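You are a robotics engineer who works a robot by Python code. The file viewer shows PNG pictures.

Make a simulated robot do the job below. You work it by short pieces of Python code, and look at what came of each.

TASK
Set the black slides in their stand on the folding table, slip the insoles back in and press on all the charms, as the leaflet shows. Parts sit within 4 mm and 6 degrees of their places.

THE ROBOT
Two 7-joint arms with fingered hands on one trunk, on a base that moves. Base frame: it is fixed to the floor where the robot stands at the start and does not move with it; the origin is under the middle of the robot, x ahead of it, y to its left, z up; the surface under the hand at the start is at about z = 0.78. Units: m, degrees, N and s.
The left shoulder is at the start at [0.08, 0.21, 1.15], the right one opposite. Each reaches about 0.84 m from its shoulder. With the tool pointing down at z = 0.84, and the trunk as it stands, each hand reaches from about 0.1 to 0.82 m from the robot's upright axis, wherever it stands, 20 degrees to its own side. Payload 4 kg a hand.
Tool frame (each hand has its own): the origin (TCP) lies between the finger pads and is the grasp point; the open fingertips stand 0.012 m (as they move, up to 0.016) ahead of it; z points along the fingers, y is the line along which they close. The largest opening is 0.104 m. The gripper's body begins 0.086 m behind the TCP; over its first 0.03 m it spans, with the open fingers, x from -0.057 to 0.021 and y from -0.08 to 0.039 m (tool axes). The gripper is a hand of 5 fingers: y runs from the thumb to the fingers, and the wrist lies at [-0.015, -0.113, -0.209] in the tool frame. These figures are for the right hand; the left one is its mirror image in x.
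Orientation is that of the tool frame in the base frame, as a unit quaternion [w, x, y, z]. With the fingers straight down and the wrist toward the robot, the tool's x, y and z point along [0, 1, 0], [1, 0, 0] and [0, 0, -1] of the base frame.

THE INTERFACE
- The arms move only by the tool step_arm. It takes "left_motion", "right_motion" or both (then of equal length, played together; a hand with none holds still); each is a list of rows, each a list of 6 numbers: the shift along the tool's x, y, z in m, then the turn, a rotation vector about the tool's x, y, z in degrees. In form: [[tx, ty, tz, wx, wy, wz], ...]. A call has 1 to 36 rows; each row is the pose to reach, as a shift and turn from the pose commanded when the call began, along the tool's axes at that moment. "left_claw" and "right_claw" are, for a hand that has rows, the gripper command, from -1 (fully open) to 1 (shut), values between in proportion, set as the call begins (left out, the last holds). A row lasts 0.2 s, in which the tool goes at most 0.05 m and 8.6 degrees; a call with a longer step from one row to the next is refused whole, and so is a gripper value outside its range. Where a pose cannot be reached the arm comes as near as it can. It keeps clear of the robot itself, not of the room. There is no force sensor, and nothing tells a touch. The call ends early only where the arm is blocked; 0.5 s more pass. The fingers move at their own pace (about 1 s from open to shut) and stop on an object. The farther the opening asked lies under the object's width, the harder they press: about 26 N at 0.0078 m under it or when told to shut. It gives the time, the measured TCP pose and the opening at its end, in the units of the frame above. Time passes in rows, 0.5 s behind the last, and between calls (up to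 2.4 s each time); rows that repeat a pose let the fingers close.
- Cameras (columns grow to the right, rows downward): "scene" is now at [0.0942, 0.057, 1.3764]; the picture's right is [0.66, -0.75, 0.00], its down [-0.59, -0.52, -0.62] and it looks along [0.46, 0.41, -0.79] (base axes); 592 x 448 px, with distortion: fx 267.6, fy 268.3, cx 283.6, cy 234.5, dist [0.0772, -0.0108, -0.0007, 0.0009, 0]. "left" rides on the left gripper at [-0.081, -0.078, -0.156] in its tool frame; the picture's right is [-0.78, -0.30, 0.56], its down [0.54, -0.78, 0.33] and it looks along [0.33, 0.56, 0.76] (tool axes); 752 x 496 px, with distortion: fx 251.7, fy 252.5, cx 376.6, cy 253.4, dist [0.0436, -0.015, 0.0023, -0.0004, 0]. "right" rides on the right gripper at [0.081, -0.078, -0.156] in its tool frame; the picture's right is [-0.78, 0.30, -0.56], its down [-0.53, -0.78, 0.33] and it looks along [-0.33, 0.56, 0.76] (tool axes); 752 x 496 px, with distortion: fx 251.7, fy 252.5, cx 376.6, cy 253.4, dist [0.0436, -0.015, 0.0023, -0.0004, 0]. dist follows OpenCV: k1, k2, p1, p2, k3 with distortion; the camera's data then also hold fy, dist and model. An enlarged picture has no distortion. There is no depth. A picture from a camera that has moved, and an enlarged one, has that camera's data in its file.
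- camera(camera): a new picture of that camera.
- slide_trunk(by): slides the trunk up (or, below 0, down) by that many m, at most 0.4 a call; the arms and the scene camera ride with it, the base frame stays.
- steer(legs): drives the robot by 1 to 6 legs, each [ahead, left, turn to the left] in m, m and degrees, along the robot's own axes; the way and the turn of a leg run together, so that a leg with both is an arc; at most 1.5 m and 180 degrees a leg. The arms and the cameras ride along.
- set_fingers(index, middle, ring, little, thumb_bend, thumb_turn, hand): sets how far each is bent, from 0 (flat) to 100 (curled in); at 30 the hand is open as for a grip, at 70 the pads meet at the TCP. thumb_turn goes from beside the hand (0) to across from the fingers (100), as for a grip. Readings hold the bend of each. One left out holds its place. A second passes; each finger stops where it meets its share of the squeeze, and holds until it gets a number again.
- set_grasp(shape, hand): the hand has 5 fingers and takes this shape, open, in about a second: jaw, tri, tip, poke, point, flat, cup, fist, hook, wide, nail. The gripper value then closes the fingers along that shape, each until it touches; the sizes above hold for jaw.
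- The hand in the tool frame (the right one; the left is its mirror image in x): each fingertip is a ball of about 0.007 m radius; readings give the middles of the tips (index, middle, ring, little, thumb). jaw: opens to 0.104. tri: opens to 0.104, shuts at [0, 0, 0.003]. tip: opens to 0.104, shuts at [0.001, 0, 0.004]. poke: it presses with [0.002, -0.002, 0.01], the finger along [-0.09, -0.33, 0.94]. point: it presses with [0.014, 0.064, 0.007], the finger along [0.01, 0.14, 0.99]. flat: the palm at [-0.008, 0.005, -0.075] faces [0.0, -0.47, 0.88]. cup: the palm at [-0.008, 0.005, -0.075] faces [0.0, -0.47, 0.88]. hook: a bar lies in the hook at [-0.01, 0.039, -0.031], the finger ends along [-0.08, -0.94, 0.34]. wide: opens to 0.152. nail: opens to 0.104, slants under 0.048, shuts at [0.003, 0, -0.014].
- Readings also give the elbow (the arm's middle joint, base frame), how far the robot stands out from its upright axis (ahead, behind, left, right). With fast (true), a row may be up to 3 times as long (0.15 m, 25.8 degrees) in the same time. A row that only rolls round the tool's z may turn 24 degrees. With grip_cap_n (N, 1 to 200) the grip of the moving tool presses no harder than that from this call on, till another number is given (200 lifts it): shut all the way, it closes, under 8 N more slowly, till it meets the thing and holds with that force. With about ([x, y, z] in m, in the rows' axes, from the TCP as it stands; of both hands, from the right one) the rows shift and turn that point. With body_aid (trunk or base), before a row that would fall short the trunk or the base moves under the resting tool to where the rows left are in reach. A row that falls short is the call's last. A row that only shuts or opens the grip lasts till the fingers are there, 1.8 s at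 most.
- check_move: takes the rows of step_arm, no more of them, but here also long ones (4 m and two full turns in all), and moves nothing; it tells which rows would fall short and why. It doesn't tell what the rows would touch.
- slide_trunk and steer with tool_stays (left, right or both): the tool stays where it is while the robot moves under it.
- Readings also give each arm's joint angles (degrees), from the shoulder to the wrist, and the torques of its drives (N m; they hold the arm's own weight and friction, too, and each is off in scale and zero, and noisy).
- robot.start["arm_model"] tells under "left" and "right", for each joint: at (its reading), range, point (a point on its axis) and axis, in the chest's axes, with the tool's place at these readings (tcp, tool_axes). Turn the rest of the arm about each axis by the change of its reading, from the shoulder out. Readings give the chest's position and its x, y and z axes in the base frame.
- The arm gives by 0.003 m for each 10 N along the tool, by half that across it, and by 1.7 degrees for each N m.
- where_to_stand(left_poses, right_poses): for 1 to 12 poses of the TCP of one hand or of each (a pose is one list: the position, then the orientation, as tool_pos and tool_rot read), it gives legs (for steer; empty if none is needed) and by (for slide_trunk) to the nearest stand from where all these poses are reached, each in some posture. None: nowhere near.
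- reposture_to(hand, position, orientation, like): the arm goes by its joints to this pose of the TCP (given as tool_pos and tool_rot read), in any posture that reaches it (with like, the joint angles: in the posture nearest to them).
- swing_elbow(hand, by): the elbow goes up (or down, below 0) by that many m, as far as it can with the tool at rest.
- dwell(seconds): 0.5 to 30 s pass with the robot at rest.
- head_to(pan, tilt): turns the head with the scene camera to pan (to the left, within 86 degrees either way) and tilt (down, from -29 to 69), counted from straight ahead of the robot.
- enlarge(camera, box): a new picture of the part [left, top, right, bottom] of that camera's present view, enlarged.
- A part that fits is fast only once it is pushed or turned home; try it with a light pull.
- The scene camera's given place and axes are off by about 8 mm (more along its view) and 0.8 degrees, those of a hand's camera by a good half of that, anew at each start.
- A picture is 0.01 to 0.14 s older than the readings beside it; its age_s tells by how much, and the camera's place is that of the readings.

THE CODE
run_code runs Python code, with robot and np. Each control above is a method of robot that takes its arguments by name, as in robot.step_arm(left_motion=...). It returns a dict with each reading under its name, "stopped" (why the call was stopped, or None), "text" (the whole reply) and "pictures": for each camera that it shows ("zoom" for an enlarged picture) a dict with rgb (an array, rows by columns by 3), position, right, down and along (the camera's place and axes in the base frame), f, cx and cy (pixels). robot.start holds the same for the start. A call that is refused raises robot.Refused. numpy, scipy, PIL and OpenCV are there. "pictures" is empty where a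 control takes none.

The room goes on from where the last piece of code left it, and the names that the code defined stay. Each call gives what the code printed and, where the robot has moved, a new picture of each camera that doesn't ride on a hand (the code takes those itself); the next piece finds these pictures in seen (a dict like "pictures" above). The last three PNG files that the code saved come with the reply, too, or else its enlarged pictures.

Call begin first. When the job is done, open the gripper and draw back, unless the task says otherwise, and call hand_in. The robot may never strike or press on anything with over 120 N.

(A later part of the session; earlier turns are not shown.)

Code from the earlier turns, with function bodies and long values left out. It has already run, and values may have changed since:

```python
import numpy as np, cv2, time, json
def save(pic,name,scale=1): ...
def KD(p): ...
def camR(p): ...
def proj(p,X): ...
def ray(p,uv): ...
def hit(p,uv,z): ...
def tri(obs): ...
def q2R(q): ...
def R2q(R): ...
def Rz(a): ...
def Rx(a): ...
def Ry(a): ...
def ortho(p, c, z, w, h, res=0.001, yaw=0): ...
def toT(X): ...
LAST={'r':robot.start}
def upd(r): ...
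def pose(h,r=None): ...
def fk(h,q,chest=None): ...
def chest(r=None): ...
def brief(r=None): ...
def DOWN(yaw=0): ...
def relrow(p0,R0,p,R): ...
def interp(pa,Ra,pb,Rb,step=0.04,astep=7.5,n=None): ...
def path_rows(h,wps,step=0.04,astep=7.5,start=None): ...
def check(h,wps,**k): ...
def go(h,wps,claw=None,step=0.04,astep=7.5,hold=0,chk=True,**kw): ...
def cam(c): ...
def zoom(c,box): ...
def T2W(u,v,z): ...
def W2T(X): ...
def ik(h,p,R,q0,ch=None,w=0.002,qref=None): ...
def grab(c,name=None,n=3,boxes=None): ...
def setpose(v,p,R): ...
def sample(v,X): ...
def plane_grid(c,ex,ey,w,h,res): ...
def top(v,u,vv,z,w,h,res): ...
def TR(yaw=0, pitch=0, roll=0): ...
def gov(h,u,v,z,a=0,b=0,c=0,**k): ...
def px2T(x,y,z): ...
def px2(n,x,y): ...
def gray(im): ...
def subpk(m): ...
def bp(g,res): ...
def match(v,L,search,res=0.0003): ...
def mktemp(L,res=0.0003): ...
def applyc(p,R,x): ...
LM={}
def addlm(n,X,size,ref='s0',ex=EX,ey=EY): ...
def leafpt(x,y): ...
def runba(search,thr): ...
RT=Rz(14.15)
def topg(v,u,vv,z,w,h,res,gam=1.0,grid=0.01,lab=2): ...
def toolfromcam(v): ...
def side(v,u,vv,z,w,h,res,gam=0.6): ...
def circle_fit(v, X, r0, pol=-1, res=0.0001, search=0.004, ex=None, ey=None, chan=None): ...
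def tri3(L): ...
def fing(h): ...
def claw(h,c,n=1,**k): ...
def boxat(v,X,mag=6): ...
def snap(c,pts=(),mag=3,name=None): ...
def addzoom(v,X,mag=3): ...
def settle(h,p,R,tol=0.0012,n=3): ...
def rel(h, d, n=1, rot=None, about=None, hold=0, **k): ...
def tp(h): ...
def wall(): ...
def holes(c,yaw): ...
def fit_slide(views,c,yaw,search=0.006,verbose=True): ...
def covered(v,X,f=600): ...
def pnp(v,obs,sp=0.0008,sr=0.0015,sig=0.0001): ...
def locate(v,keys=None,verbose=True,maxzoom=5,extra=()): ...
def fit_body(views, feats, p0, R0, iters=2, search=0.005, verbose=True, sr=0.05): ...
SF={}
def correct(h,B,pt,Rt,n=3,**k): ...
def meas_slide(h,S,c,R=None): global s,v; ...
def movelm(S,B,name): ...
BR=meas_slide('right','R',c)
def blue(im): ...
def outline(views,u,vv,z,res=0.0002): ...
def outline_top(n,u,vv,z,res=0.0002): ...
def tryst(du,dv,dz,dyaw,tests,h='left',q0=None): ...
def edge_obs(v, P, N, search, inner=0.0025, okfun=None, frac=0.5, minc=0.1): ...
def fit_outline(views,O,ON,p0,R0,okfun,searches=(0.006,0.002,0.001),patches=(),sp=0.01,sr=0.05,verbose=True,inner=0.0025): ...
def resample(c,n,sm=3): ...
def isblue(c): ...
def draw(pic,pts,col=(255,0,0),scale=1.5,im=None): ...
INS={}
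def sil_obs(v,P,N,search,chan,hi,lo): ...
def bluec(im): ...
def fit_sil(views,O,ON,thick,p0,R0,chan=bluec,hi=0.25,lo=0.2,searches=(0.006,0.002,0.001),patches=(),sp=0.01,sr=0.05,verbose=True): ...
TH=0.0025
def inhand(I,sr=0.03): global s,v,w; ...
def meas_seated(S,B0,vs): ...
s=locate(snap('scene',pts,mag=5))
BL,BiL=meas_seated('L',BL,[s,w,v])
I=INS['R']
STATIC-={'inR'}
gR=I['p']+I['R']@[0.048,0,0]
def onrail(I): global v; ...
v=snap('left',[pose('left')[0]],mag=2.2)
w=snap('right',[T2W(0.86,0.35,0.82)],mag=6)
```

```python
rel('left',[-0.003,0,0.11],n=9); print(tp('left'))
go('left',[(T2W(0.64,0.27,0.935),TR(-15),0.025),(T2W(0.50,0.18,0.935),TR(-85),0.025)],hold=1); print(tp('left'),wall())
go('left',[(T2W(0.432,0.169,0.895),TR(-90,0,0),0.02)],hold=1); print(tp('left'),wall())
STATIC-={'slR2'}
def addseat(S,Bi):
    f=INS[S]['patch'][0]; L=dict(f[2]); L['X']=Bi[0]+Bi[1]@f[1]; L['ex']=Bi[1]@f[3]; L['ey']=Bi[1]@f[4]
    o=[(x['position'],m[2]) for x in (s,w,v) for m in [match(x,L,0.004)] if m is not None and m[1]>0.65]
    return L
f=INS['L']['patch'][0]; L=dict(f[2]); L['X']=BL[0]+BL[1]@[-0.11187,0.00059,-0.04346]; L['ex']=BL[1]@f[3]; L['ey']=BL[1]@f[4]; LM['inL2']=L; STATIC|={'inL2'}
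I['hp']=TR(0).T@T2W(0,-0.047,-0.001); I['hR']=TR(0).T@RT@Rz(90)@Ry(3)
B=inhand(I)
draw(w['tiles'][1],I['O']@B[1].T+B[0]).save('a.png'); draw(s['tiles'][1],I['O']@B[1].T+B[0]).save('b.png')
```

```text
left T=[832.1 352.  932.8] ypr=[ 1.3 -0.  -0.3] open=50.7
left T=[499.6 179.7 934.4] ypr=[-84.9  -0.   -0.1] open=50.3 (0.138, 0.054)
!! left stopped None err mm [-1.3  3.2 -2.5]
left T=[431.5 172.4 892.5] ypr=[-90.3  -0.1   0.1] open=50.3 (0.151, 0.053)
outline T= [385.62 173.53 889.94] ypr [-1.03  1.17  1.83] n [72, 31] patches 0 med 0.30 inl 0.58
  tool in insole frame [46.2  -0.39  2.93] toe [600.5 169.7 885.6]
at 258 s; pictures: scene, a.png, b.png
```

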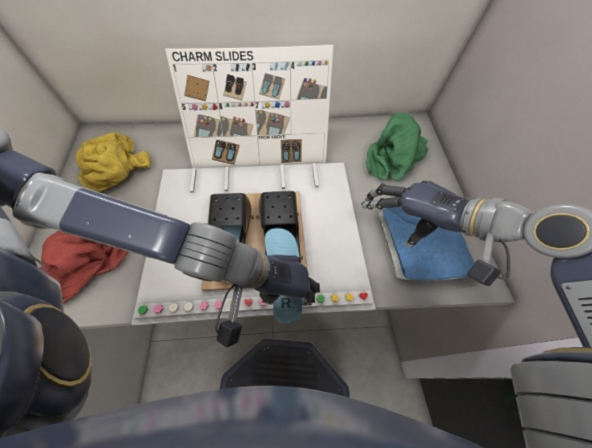

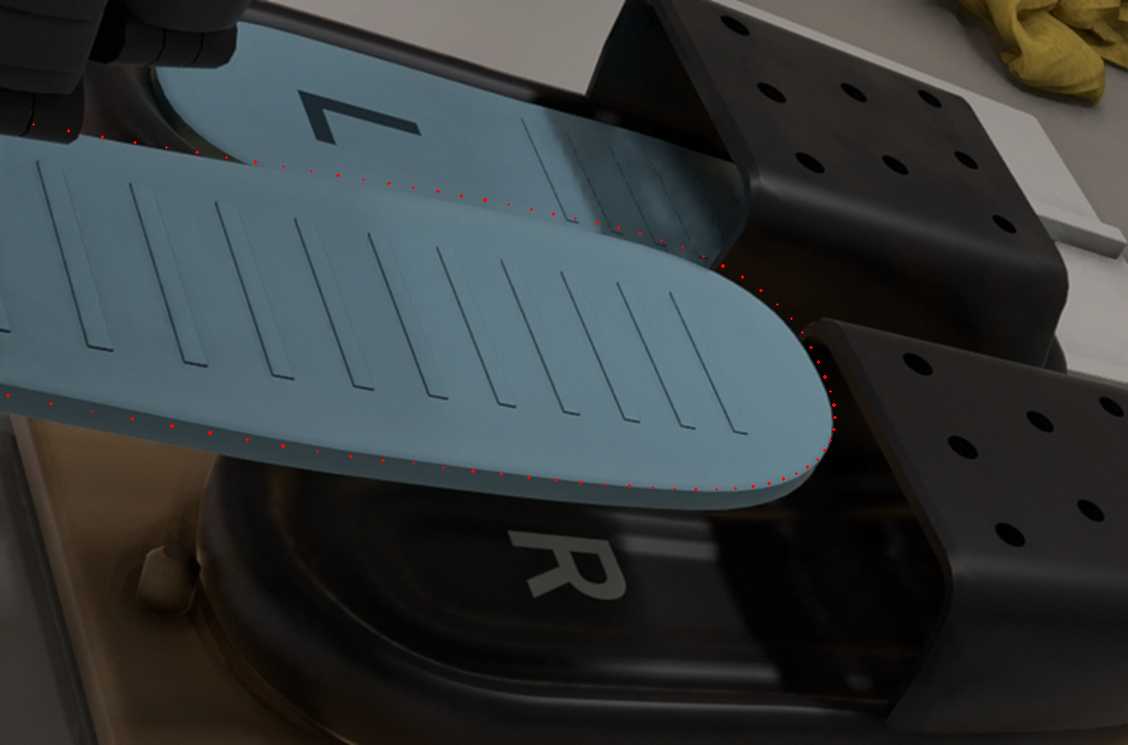

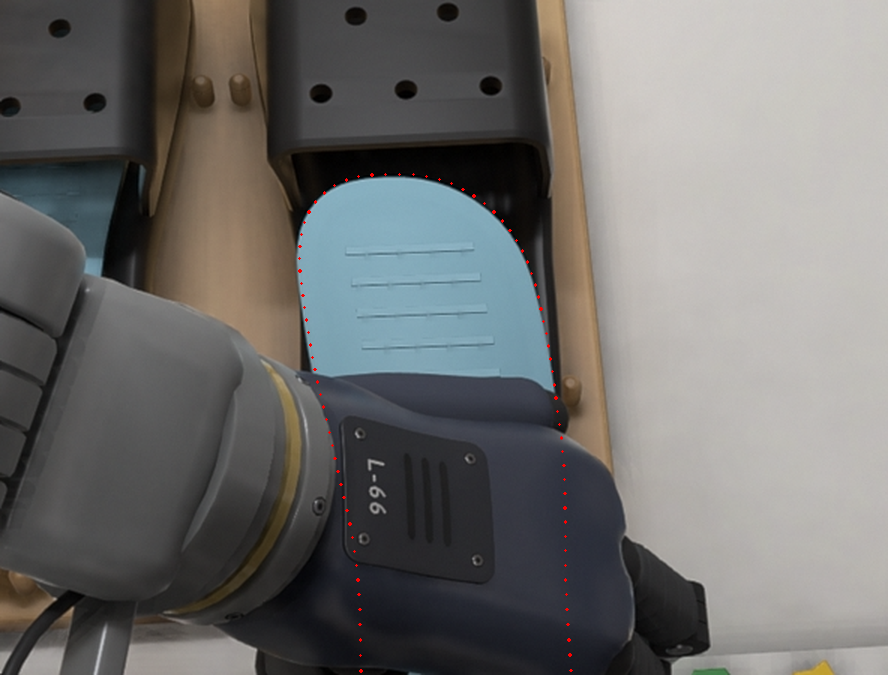

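```python
def bmr(im):
    c=im[...,2]-im[...,0]; return c/max(np.percentile(c,90),10)
def inhand(I,sr=0.03,new=True):
    global v,s,w
    p,R=pose('left'); c=p+R@I['hp']; Rb=R@I['hR']; pts=[c+Rb@[0.05,0,0],c+Rb@[0.16,0,0]]
    if new: v=snap('left',pts[:1],mag=2.5); s=locate(snap('scene',pts,mag=5),verbose=False); w=locate(snap('right',pts,mag=4),verbose=False)
    p,R=toolfromcam(v)
    B=fit_sil([s,w],I['O'],I['N'],0.0,p+R@I['hp'],R@I['hR'],chan=bmr,hi=0.62,lo=0.6,patches=I['patch'],sr=sr,searches=(0.006,0.003,0.0015,0.001))
    I['hp']=R.T@(B[0]-p); I['hR']=R.T@B[1]; print('  tool in insole frame',(B[1].T@(p-B[0])*1000).round(2),'toe',(W2T(B[0]+B[1]@[0.215,0,0])*1000).round(1))
    return B
B=inhand(I,new=False)
draw(w['tiles'][1],I['O']@B[1].T+B[0]).save('a.png')
```

```text
outline T= [386.43 175.54 891.02] ypr [-1.41  2.05  0.65] n [45, 60] patches 1 med 0.10 inl 0.88
  tool in insole frame [45.43 -2.18  2.55] toe [601.2 170.3 883.3]
at 258 s; pictures: a.png
```

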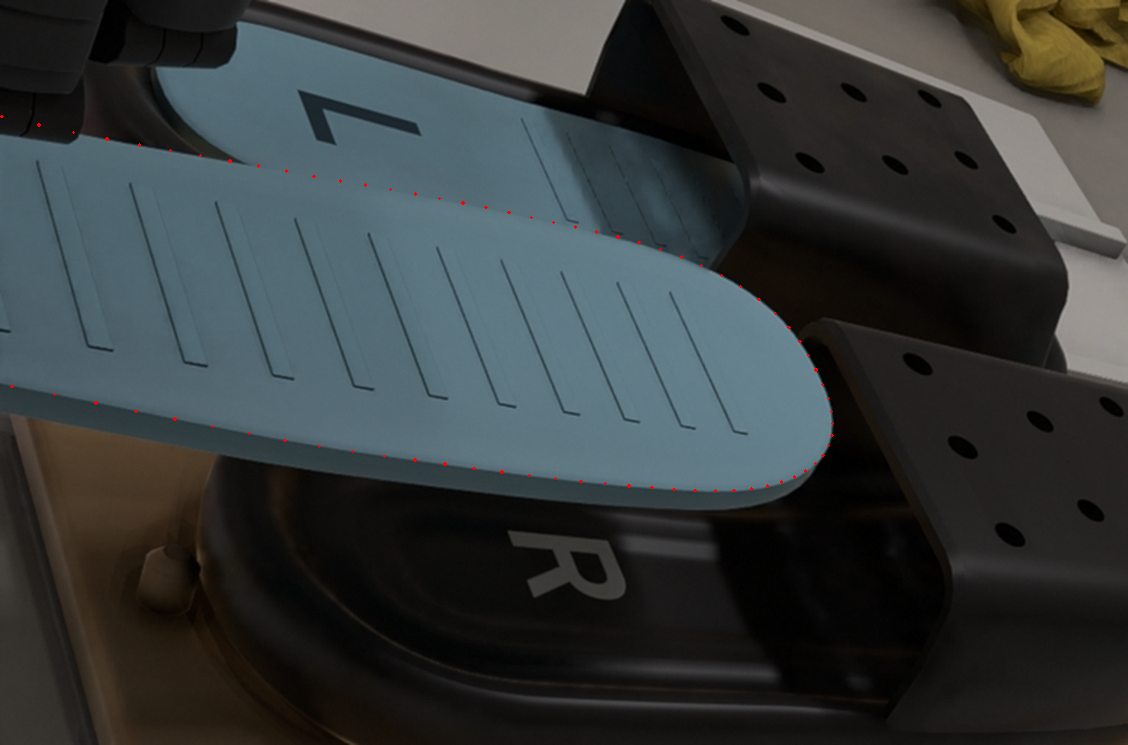

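```python
Rt=RT@Rz(-0.26)
correct('left',B,T2W(0.388,0.1686,0.880),Rt,n=3)
rel('left',[0,0,-0.033],n=5,hold=1); print(tp('left'))
B=inhand(I)
c=W2T(B[0]); toe=W2T(B[0]+B[1]@[0.215,0,0])
if abs(c[1]-0.1686)<0.004 and abs(toe[1]-0.1676)<0.004 and 0.842<toe[2]<0.852:
    p,R=pose('left'); d=np.array([0.440,0.1690,0.847])-c
    go('left',[(p+T2W(0.015,d[1],d[2]),R,0.008),(p+T2W(*d),R,0.008),(p+T2W(*(d+[0.02,0.0025,0])),R,0.007)],hold=1); print(tp('left'),wall())
    B=inhand(I)
draw(w['tiles'][1],I['O']@B[1].T+B[0]).save('a.png'); draw(s['tiles'][1],I['O']@B[1].T+B[0]).save('b.png')
```

```text
move [  1.57  -6.94 -11.02] rot [-0.68 -2.04  1.16]
left T=[432.9 162.9 850.4] ypr=[-88.8   0.6   2. ] open=50.0
outline T= [388.81 163.88 850.07] ypr [ 0.    0.88 -0.2 ] n [50, 72] patches 0 med 0.10 inl 0.93
  tool in insole frame [43.86  0.31  1.28] toe [603.8 163.9 846.8]
at 261 s; pictures: scene, a.png, b.png
```

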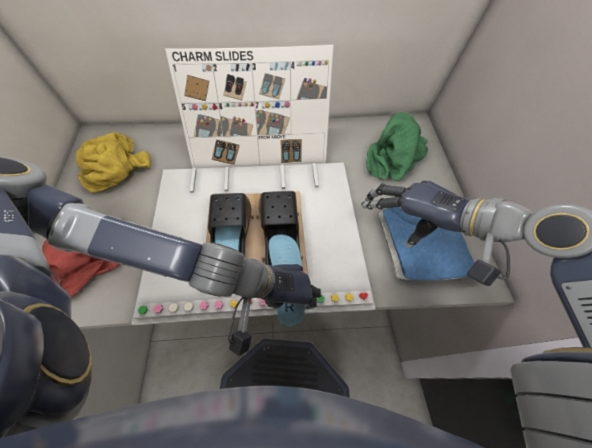

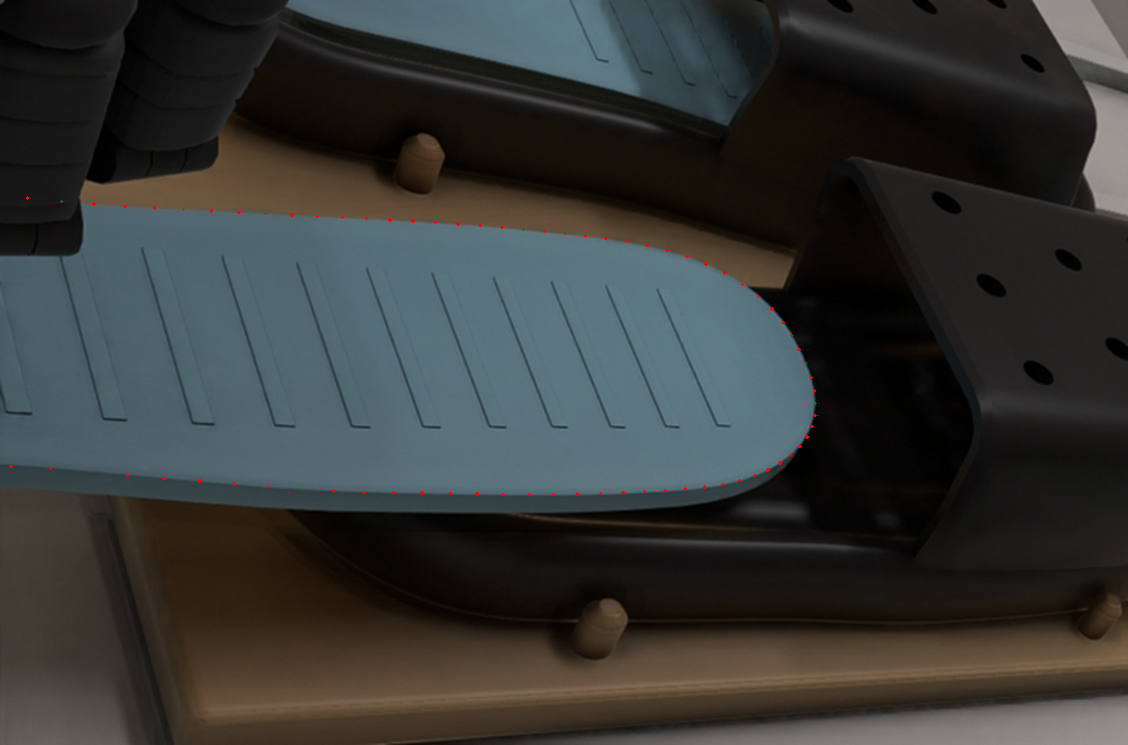

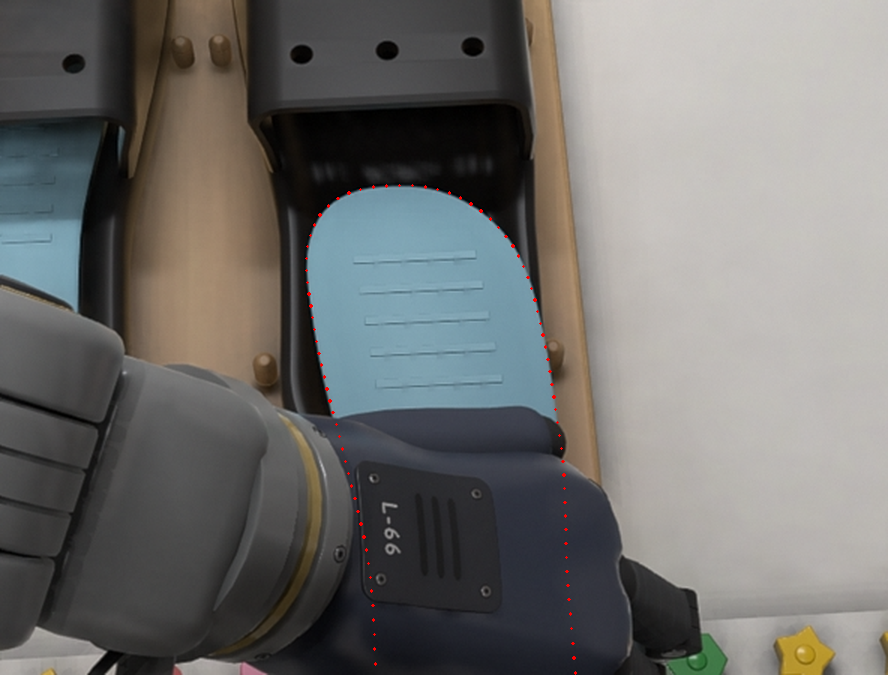

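```python
p,R=pose('left'); d=np.array([0.440,0.1690,0.849])-c
go('left',[(p+T2W(0.012,d[1],d[2]),R,0.006),(p+T2W(*d),R,0.008),(p+T2W(*(d+[0.02,0.002,0])),R,0.007)],hold=1); print(tp('left'),wall())
B=inhand(I)
draw(w['tiles'][1],I['O']@B[1].T+B[0]).save('a.png'); draw(s['tiles'][1],I['O']@B[1].T+B[0]).save('b.png')
```

```text
left T=[505.  171.3 850.6] ypr=[-88.9   0.6   2.1] open=50.3 (0.159, 0.053)
outline T= [457.22 172.3  847.25] ypr [ 0.2  -1.01 -0.08] n [51, 44] patches 0 med 0.18 inl 0.72
  tool in insole frame [47.22 -1.44  1.9 ] toe [672.2 173.1 851.1]
at 263 s; pictures: scene, a.png, b.png
```

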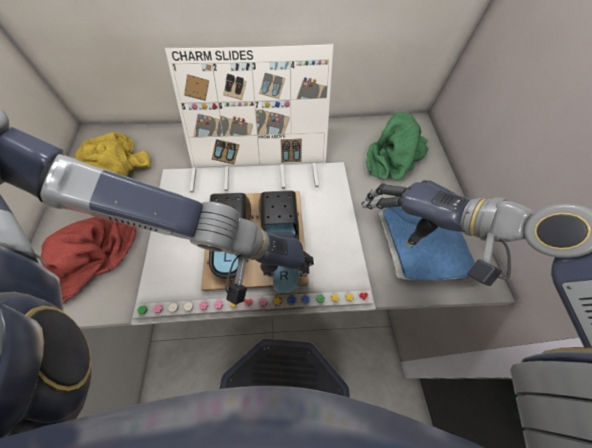

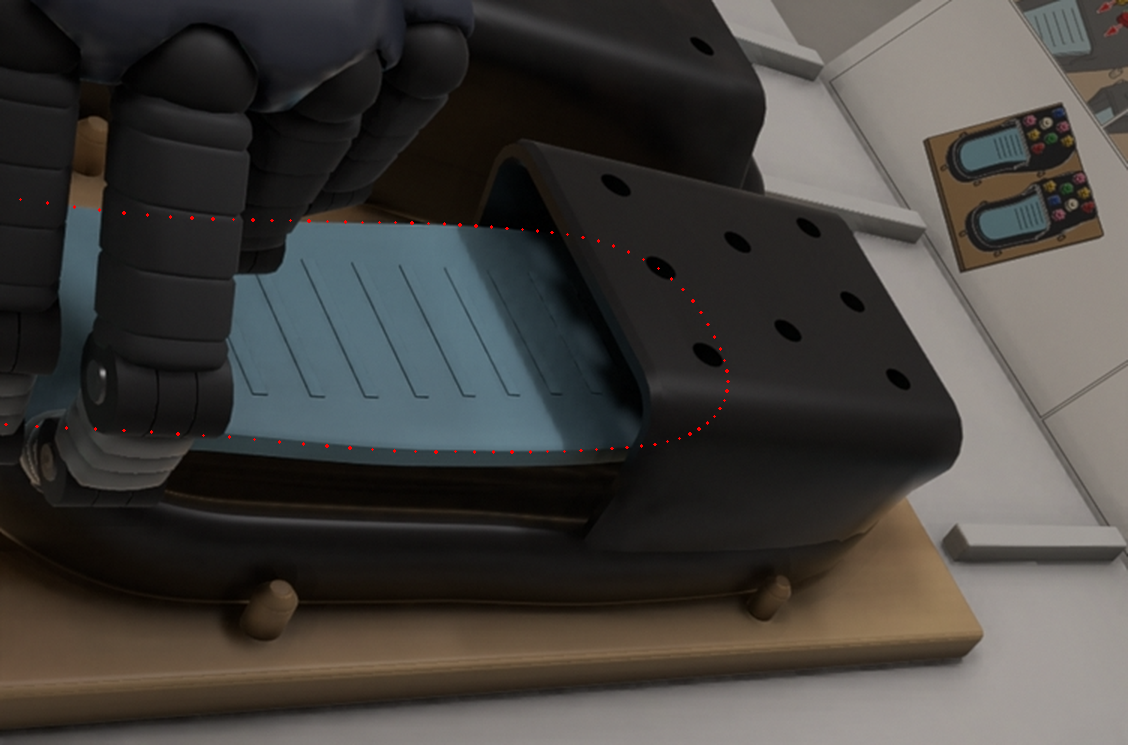

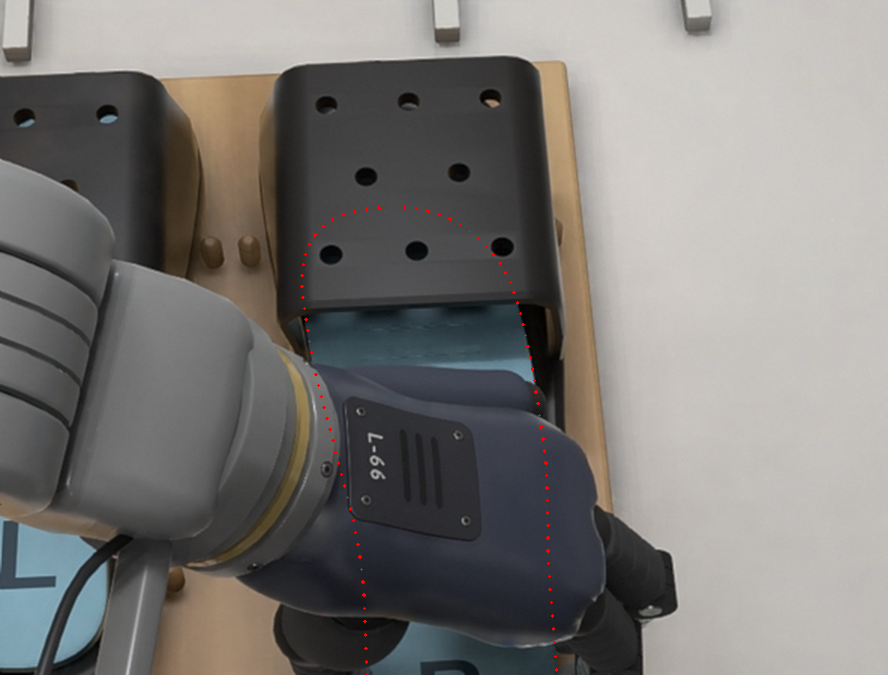

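```python
p,R=pose('left')
go('left',[(p+T2W(0.020,0.0005,0.0),R,0.007),(p+T2W(0.0595,0.004,-0.001),R,0.007)],hold=1); print(tp('left'),wall())
B=inhand(I)
addzoom(s,BR[0],5); addzoom(w,BR[0],4); fit_body([s,w],SF['R'][:8],BR[0],RT,sr=0.003)
draw(w['tiles'][0],I['O']@B[1].T+B[0]).save('a.png'); draw(s['tiles'][0],I['O']@B[1].T+B[0]).save('b.png'); draw(v['tiles'][0],I['O']@B[1].T+B[0]).save('c.png')
```

```text
left T=[563.8 174.6 849. ] ypr=[-88.8   0.4   2.1] open=50.3 (0.224, 0.052)
outline T= [516.94 175.75 845.03] ypr [ 0.98 -0.16  4.74] n [44, 34] patches 0 med 0.24 inl 0.65
  tool in insole frame [46.67 -1.1   3.6 ] toe [731.9 179.4 845.6]
body T= [668.36 179.15 876.56] ypr [-0.18  0.09 -0.06] ['s0', 's1', 's3', 's4', 'r0', 'r1', 'r2', 'r3', 'r4', 'r6', 'r7'] emax 0.13
at 266 s; pictures: scene, a.png, b.png, c.png
```

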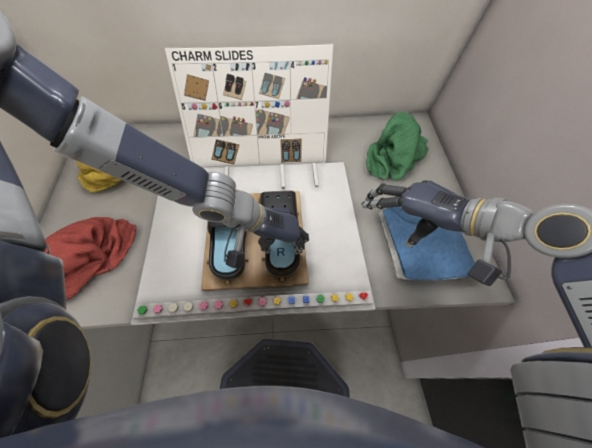

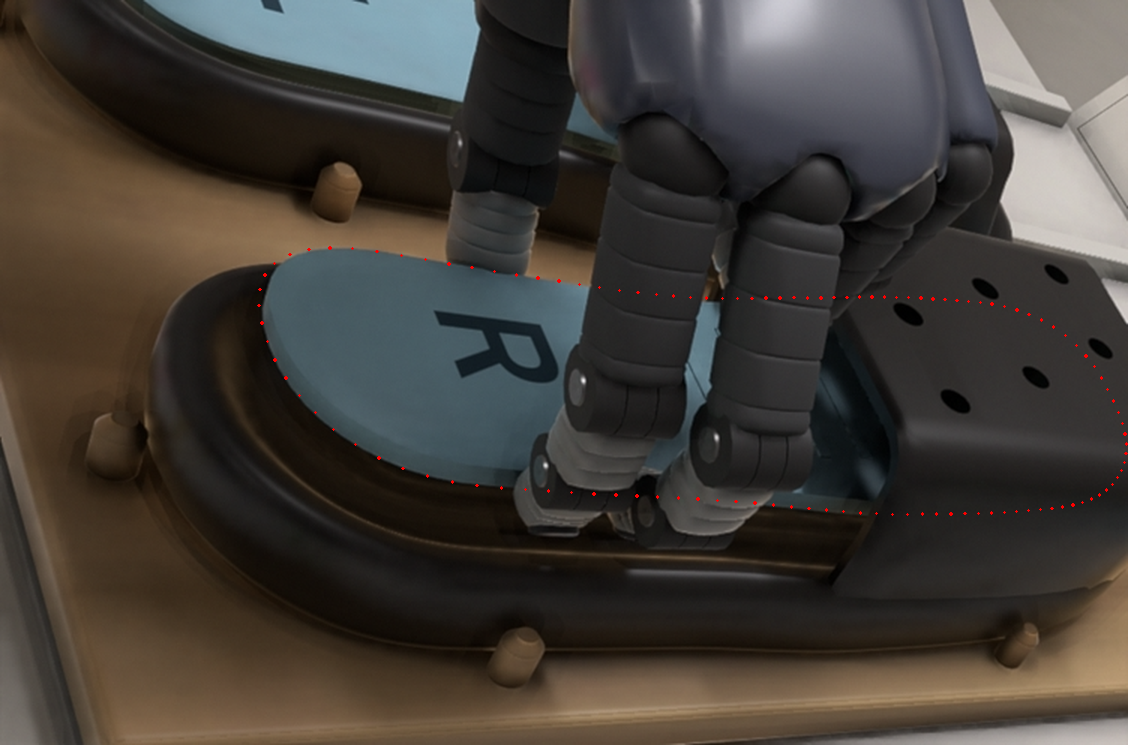

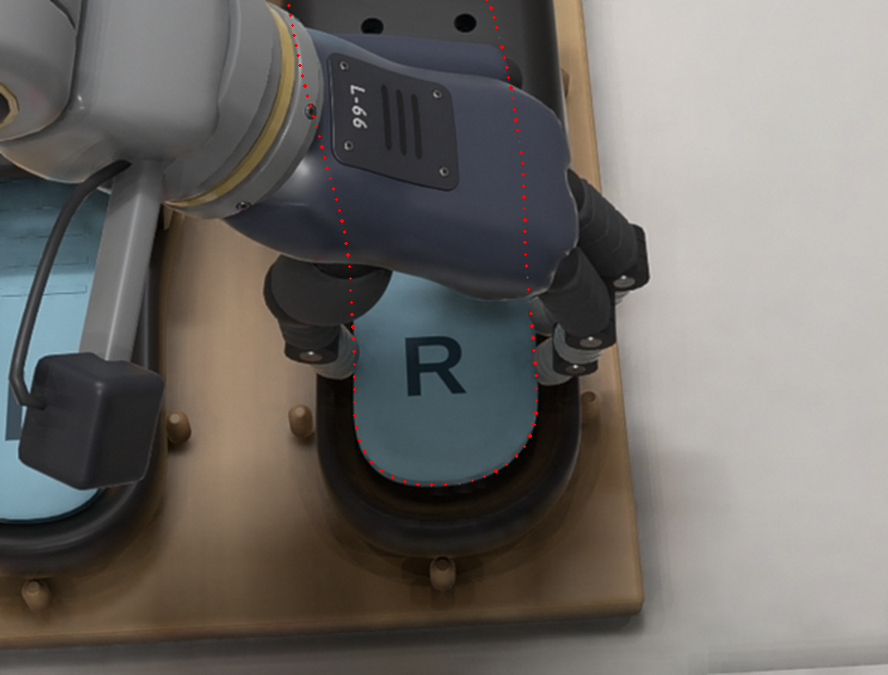

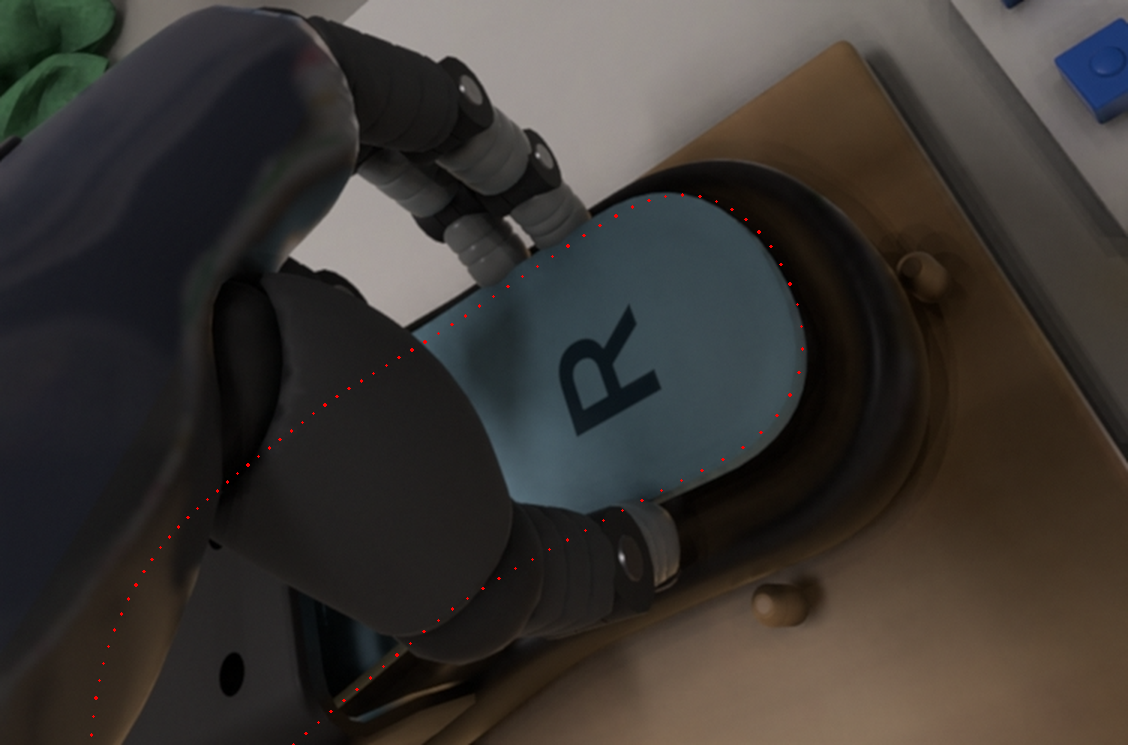

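```python
rel('left',[0.0015,0.0005,-0.0045],n=4,rot=[0,2.5,-0.3],hold=1); print(tp('left'))
claw('left',-0.25,n=3); print(tp('left')); fing('left')
w=snap('right',[T2W(0.56,0.18,0.83)],mag=4); save(w['tiles'][0],'b.png',1.5)
rel('left',[-0.005,0,0.06],n=5); print(tp('left'))
gov('left',0.62,0.36,0.96,-70,0,0,hold=1)
pts=[T2W(0.56,0.18,0.83),T2W(0.68,0.18,0.86)]
s=locate(snap('scene',pts,mag=5)); w=locate(snap('right',pts,mag=4)); v=locate(snap('left',pts,mag=3))
BR,BiR=meas_seated('R',BR,[s,w,v])
save(np.hstack([topg(x,0.625,0.18,0.8325,0.13,0.28,0.0003,0.7) for x in (s,v,w)]),'a.png')
```

```text
left T=[566.6 176.5 844.9] ypr=[-89.3   0.2  -0.4] open=50.3
left T=[566.8 176.5 845. ] ypr=[-89.3   0.2  -0.4] open=67.0
left tri 0.067 [45.0, 45.0, 96.0, 97.0, 44.0, 99.0] [ -7.8  38.5   3.7   8.6  39.4   4.4  25.5  -7.  -55.6  37.6  -8.2 -61.7  -0.3 -41.    3.7]
left T=[560.  177.2 905.6] ypr=[-89.2   0.4  -0.3] open=66.7
!! left stopped None err mm [ 3.8 -2.5 -0.7]
locate scene 19 ['inL2'] dp [0.07 0.05 1.44] dr [-0.05  0.01  0.02] emax 0.22
locate right 17 ['inL2'] dp [-0.17  0.23  1.25] dr [-0.11 -0.02  0.03] emax 0.15
locate left 9 ['inL2'] dp [-1.24 -0.38  0.28] dr [-0.   -0.   -0.05] emax 0.21
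body T= [668.7  179.27 876.47] ypr [-0.17  0.02 -0.02] ['s3', 's4', 's5', 's6', 's7', 'r0', 'r1', 'r2', 'r3', 'r4', 'r5', 'r6', 'r7', 'l0', 'l1', 'l2', 'l3', 'l4', 'l5', 'l6', 'l7'] emax 0.20
outline T= [518.45 176.64 832.57] ypr [-0.9  -0.43  1.07] n [65, 61, 37] patches 0 med 0.18 inl 0.69
insole in slide frame [-150.22   -3.04  -43.97] letter [-110.87    1.13  -43.27] 3 letter in insole [38.96  1.69 -0.02]
at 275 s; pictures: scene, b.png, a.png
```

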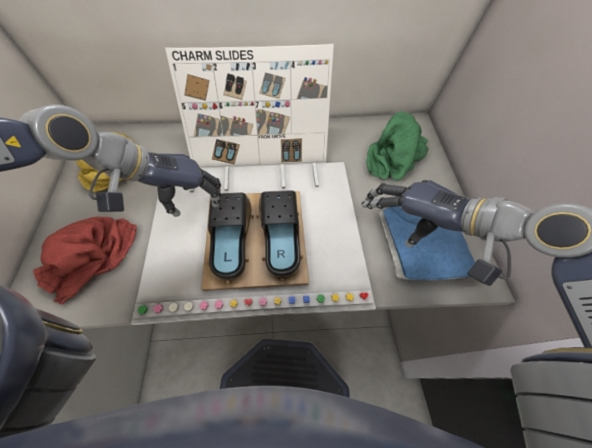

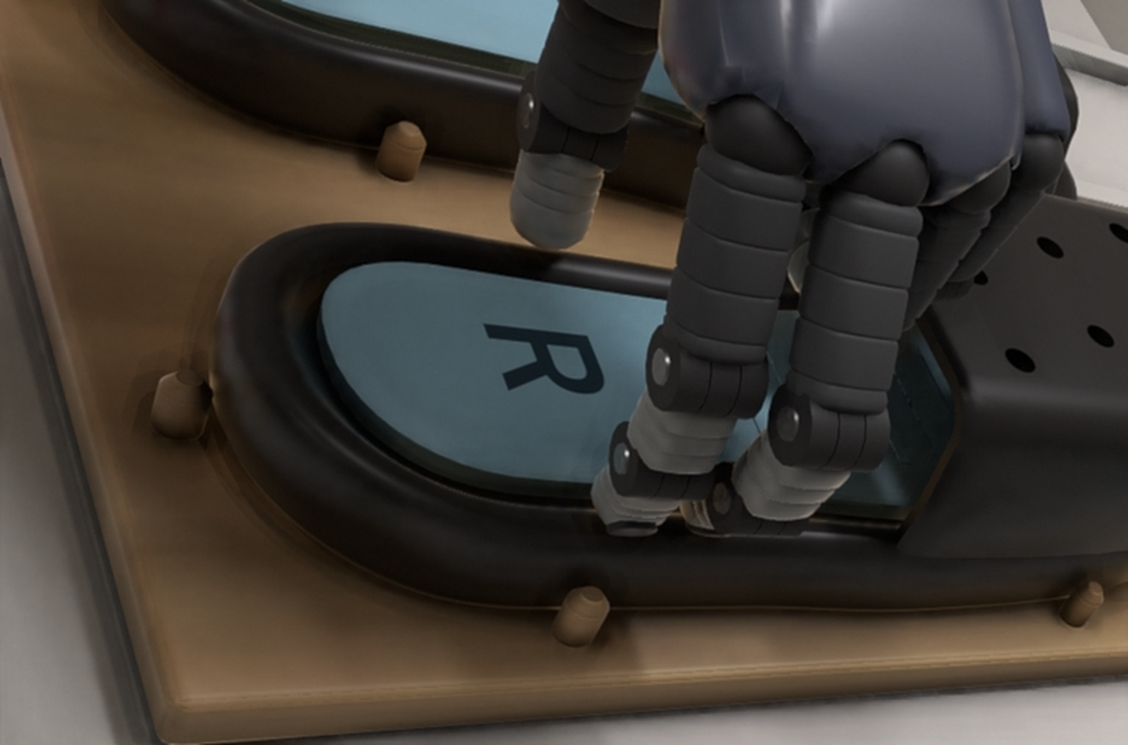

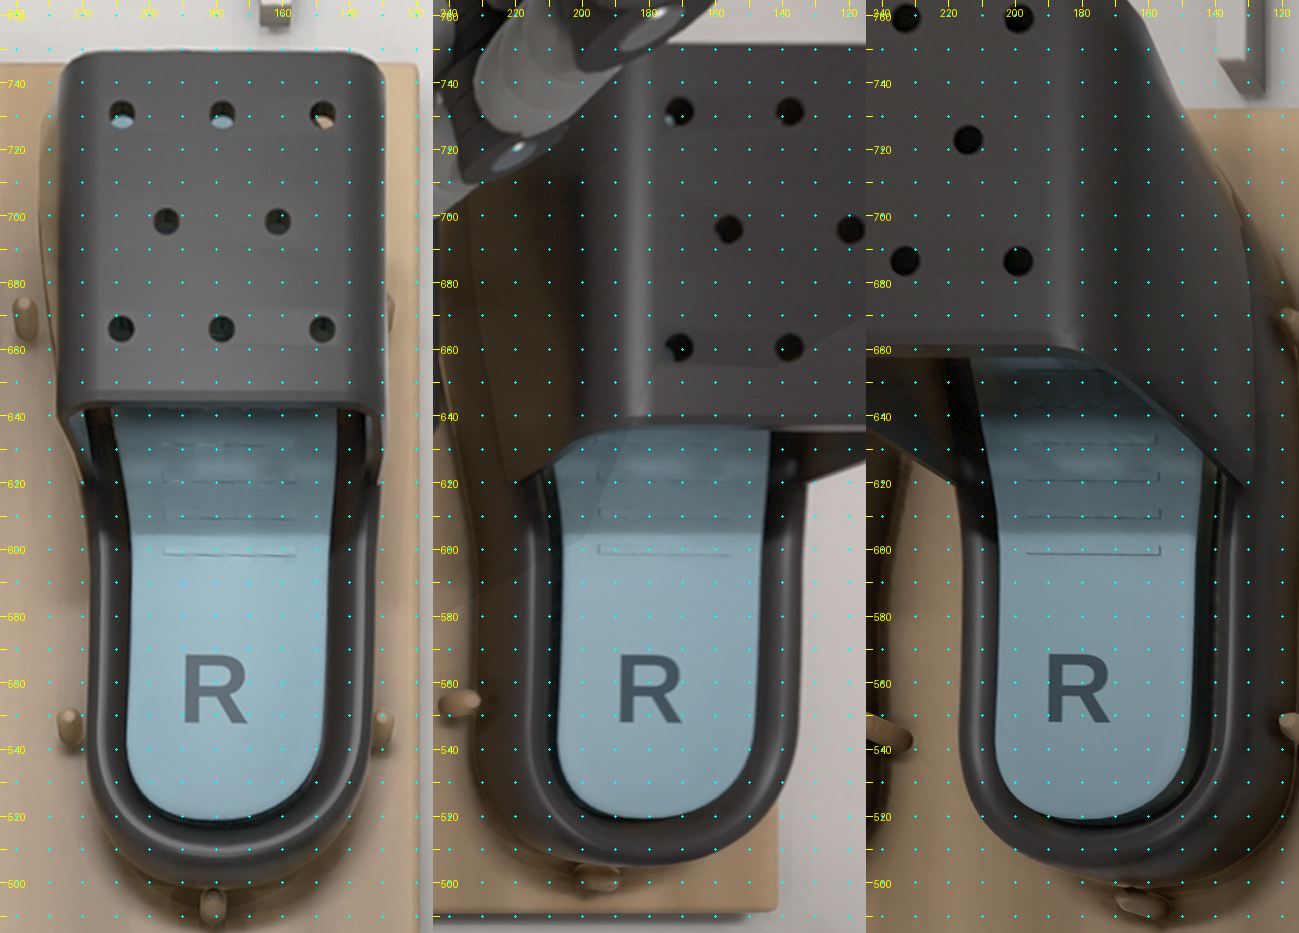

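```python
upd(robot.set_grasp(shape='poke',hand='left')); upd(robot.dwell(seconds=0.5)); fing('left')
def tipw(h,i=0):
    p,R=pose(h); return p+R@np.array(LAST['r'][h+'_fingertips'][i])
Rr=TR(-35); tipo=np.array(LAST['r']['left_fingertips'][0])
for (u_,v_) in ((0.568,0.3135),(0.568,0.1765)):
    P=T2W(u_,v_,0.8328+0.007)-Rr@tipo
    go('left',[(P+[0,0,0.07],Rr,0.03),(P+[0,0,0.008],Rr,0.015)],hold=1); print(settle('left',P+[0,0,0.008],Rr),W2T(tipw('left'))*1000)
    for k in range(5):
        r=rel('left',[0,0,-0.004 if k==0 else -0.0025],n=2); print(k,tp('left'),W2T(tipw('left'))*1000,r['left_joint torques'])
    w=snap('right',[T2W(u_,v_,0.83)],mag=4); save(w['tiles'][0],'a.png' if v_>0.2 else 'b.png',1.5)
    rel('left',[0,0,0.07],n=5)
```

```text
left poke 0.0002 [71.0, 93.0, 95.0, 96.0, 100.0, 100.0] [ -2.    1.4   3.3   9.   -3.1 -47.4  24.9  -5.9 -55.8  37.1  -9.2 -62.1  -6.1  -2.5 -40.9]
!! left stopped None err mm [-1.5  4.  -0.8]
[ 0.5492 -0.1482  0.6   ] [568.2328 313.0727 849.6122]
0 left T=[568.2 316.3 846.7] ypr=[-35.2  -0.1   0.2] open=0.2 [567.8433 313.602  844.5878] [-0.08, -0.56, -0.14, 5.92, 0.61, -0.64, 0.11]
1 left T=[568.8 315.4 844.1] ypr=[-35.2  -0.1   0.2] open=0.2 [568.4479 312.7276 841.9878] [0.14, -0.19, -0.25, 6.01, 0.64, -0.54, 0.12]
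2 left T=[569.6 315.7 843.6] ypr=[-35.1   0.    0.3] open=0.2 [566.6145 313.797  841.2846] [-0.03, -1.16, 0.07, 4.16, 0.25, -0.16, 0.05]
3 left T=[569.9 315.7 843.4] ypr=[-35.2   0.1   0.2] open=0.2 [567.5189 313.0403 842.4876] [0.32, -1.86, 0.96, 3.19, -0.21, 0.07, -0.06]
4 left T=[569.3 315.8 843.3] ypr=[-35.1   0.3   0.4] open=0.2 [566.9508 314.0493 840.6776] [-0.29, -2.6, 0.59, 1.03, -0.35, 0.32, -0.05]
Traceback (most recent call last):
  File "code71", line 8, in <module>
    go('left',[(P+[0,0,0.07],Rr,0.03),(P+[0,0,0.008],Rr,0.015)],hold=1); print(settle('left',P+[0,0,0.008],Rr),W2T(tipw('left'))*1000)
    ~~^^^^^^^^^^^^^^^^^^^^^^^^^^^^^^^^^^^^^^^^^^^^^^^^^^^^^^^^^^^^^^^^^
Exception: left hand would fall short: row 3, 4, 5, 6, 7, 8, 9, 10, 11 (row 3: joint 5, 7 at its end (1 is at the shoulder); short by 0.027 m and 0.0 degrees; another posture of the arm reaches the last pose; with body_aid the robot looks for a place from which the rows are in reach)
left fingertips at the last pose, as now bent (base frame): [[0.506, 0.312, 0.847], [0.507, 0.323, 0.897], [0.508, 0.34, 0.905], [0.511, 0.352, 0.911], [0.501, 0.309, 0.891]]
at 289 s; pictures: scene, a.png
```

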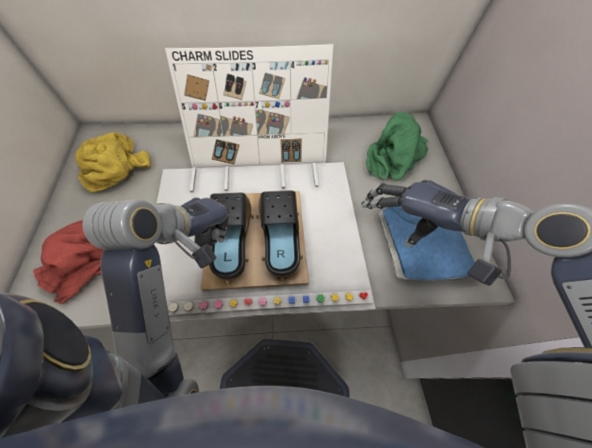

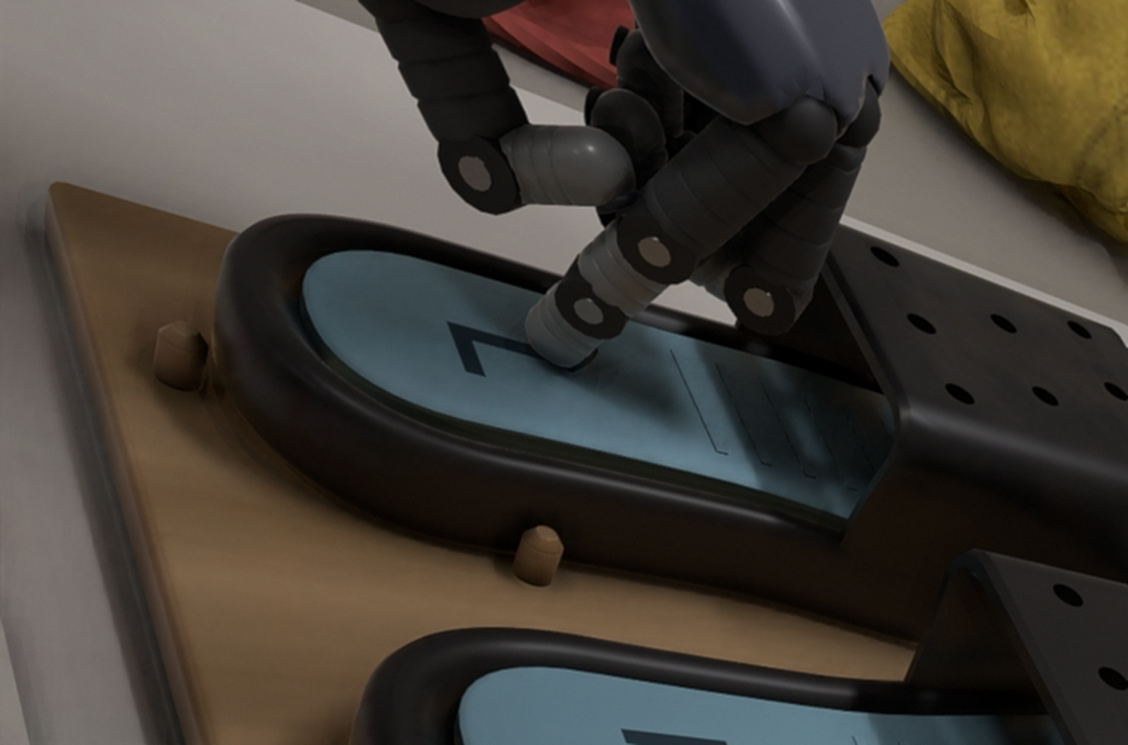

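```python
brief(); print(wall())
cp,cR_=chest(); print(W2T(cp))
def tryst2(u,v,z,tests,h,q0,w=0.01):
    ch=(T2W(u,v,z),RT)
    for t in tests:
        qq,e=ik(h,T2W(*t[:3]),TR(*t[3:]),q0,ch=ch,w=w); print('  ',t,qq.round(0),round(e,1),W2T(fk(h,qq,ch)[2][3]).round(3))
tests=[(0.4515,0.50,0.81,0),(0.4515,0.26,0.81,-45),(0.4515,0.26,0.81,0),(0.4515,-0.01,0.81,-45),(0.4515,0.02,0.81,0),(0.4515,0.26,0.92,0),(0.70,0.34,0.89,-30),(0.70,0.34,0.89,45),(0.70,0.15,0.89,45),(0.64,0.15,0.89,-30)]
for st in ((0.08,0.24,1.22),(0.04,0.26,1.22)):
    print(st); tryst2(*st,tests,'right',[30,45,-70,105,25,-80,45])
```

```text
t=288.8 stopped=None base=[0.1347, 0.2393, 6.5] chestz=1.219 out=[0.454, 0.27, 0.3, 0.511]
 left p=[0.4754, 0.4441, 0.9077] q=[-0.002, 0.824, 0.567, 0.0] open=0.0002 J=[46.8, -5.1, -38.4, 130.7, -162.0, 95.7, 149.9] el=[0.1559, 0.431, 0.9204]
 right p=[0.553, 0.0946, 0.9612] q=[0.046, 0.263, 0.949, 0.169] open=0.1038 J=[-82.9, -50.3, 86.8, 118.0, 87.7, -59.0, -41.0] el=[0.2161, -0.1924, 1.0317]
(0.327, 0.052)
[0.1903 0.1962 1.2193]
(0.08, 0.24, 1.22)
   (0.4515, 0.5, 0.81, 0) [-44.  56. -69.  48.  14. -83.  94.] 0.0 [0.348 0.186 1.049]
   (0.4515, 0.26, 0.81, -45) [ -21.   24.  -47.   85.  -19. -114.  103.] 0.0 [0.267 0.055 0.941]
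   (0.4515, 0.26, 0.81, 0) [ 22.  26. -93. 102.  -9. -89.  73.] 0.0 [ 0.274 -0.041  0.951]
   (0.4515, -0.01, 0.81, -45) [  78.   44. -122.  115.   -1.  -93.   97.] 0.0 [ 0.187 -0.186  1.01 ]
   (0.4515, 0.02, 0.81, 0) [ 34. -19. -21. 119.   4. -66. -17.] 0.0 [0.059 0.087 0.942]
   (0.4515, 0.26, 0.92, 0) [   9.   40.  -77.  113.    4. -109.   72.] 0.0 [ 0.341 -0.02   0.986]
   (0.7, 0.34, 0.89, -30) [-27.  72. -64.  26.  22. -80.  86.] 0.0 [0.417 0.142 1.119]
   (0.7, 0.34, 0.89, 45) [ -5.  63. -59.  46.  51. -55.  -2.] 0.0 [0.422 0.033 1.077]
   (0.7, 0.15, 0.89, 45) [ 24.  56. -58.  64.  57. -63. -21.] 0.0 [ 0.373 -0.085  1.042]
   (0.64, 0.15, 0.89, -30) [ 15.  50. -66.  81.   9. -96.  77.] 0.0 [ 0.371 -0.047  1.022]
(0.04, 0.26, 1.22)
   (0.4515, 0.5, 0.81, 0) [-38.  56. -69.  49.  14. -80.  90.] 0.0 [0.322 0.186 1.048]
   (0.4515, 0.26, 0.81, -45) [  -4.   35.  -70.   83.   -2. -112.  110.] 0.0 [0.287 0.042 0.972]
   (0.4515, 0.26, 0.81, 0) [ 26.  28. -89.  99.  -5. -84.  67.] 0.0 [ 0.238 -0.031  0.956]
   (0.4515, -0.01, 0.81, -45) [ 44.  -6. -44. 109. -29. -77.  43.] 0.0 [0.076 0.07  0.923]
   (0.4515, 0.02, 0.81, 0) [ 45.  -9. -30. 112.   6. -69. -17.] 0.0 [0.064 0.088 0.927]
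   (0.4515, 0.26, 0.92, 0) [  15.   42.  -76.  110.    8. -103.   67.] 0.0 [ 0.302 -0.02   0.992]
   (0.7, 0.34, 0.89, -30) [-31.  76. -65.   9.  27. -70.  79.] 0.0 [0.375 0.182 1.142]
   (0.7, 0.34, 0.89, 45) [ -8.  67. -53.  33.  56. -53. -14.] 0.0 [0.389 0.07  1.092]
   (0.7, 0.15, 0.89, 45) [ 19.  60. -52.  50.  61. -62. -30.] 0.0 [ 0.353 -0.048  1.059]
   (0.64, 0.15, 0.89, -30) [ 15.  54. -65.  73.  12. -90.  74.] 0.0 [ 0.343 -0.03   1.037]
at 289 s; pictures: none, as the robot has not moved
```

```python
upd(robot.slide_trunk(by=0.04))
r=upd(robot.steer(legs=[[-0.115,0.029,0],[0,0,7.65]])); upd(robot.head_to(pan=0,tilt=57)); brief(); print(wall())
def repose(h,u,v,z,a,b,c,q0):
    P=T2W(u,v,z); Rr=TR(a,b,c); qq,e=ik(h,P,Rr,q0,w=0.02)
    r=upd(robot.reposture_to(hand=h,position=P.tolist(),orientation=R2q(Rr),like=qq.tolist())); print(h,qq.round(0),r[h+'_joint angles'],r['stopped'],wall())
p,R=pose('left'); print(tp('left'),tp('right'))
go('left',[(p+T2W(0.03,0.05,0.10),R)]); print(tp('left'))
```

```text
t=292.9 stopped=None base=[0.0152, 0.2544, 13.7] chestz=1.257 out=[0.454, 0.27, 0.3, 0.511]
 left p=[0.3256, 0.5003, 0.9459] q=[-0.002, 0.786, 0.619, -0.001] open=0.0002 J=[46.4, -4.8, -38.0, 130.9, -161.8, 96.0, 150.2] el=[0.0124, 0.4489, 0.9588]
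 right p=[0.4475, 0.1666, 1.0005] q=[0.033, 0.201, 0.964, 0.171] open=0.1038 J=[-83.1, -50.4, 87.1, 118.1, 87.8, -59.1, -40.7] el=[0.1537, -0.1672, 1.0673]
(0.283, 0.096)
left T=[438.  405.5 945.9] ypr=[-27.7  -0.3   0.1] open=0.2 right T=[ 474.6   52.1 1000.5] ypr=[52.2 20.1  0.3] open=103.8
left T=[ 467.4  457.4 1047.7] ypr=[-27.8  -0.2  -0.1] open=0.2
at 294 s; pictures: scene
```

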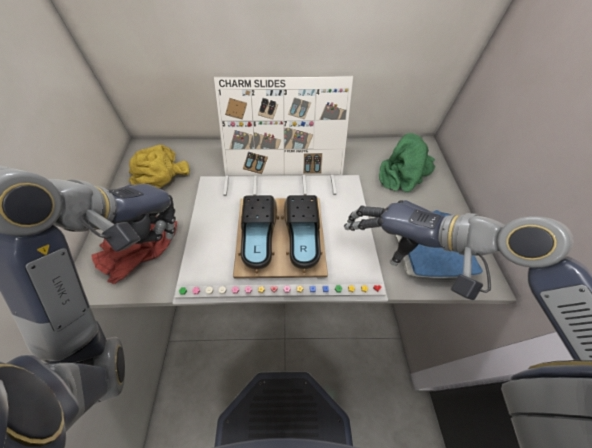

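```python
repose('left',0.52,0.45,1.05,-25,10,0,[55,40,-65,115,45,-85,10])
go('right',[(T2W(0.52,0.06,1.05),TR(25,10))])
repose('right',0.54,0.07,1.05,20,10,0,[50,40,-65,115,45,-85,10])
brief()
```

```text
left [ 69.  39. -61. 124.  50. -86.  -0.] [76.7, 55.0, -74.9, 124.0, 57.5, -73.6, 10.0] None (0.055, 0.096)
Traceback (most recent call last):
  File "code74", line 4, in <module>
    repose('right',0.54,0.07,1.05,20,10,0,[50,40,-65,115,45,-85,10])
    ~~~~~~^^^^^^^^^^^^^^^^^^^^^^^^^^^^^^^^^^^^^^^^^^^^^^^^^^^^^^^^^^
  File "code73", line 6, in repose
    r=upd(robot.reposture_to(hand=h,position=P.tolist(),orientation=R2q(Rr),like=qq.tolist())); print(h,qq.round(0),r[h+'_joint angles'],r['stopped'],wall())
          ~~~~~~~~~~~~~~~~~~^^^^^^^^^^^^^^^^^^^^^^^^^^^^^^^^^^^^^^^^^^^^^^^^^^^^^^^^^^^^^^^^^
Refused: it found no way there; nothing moved
at 303 s; pictures: scene
```

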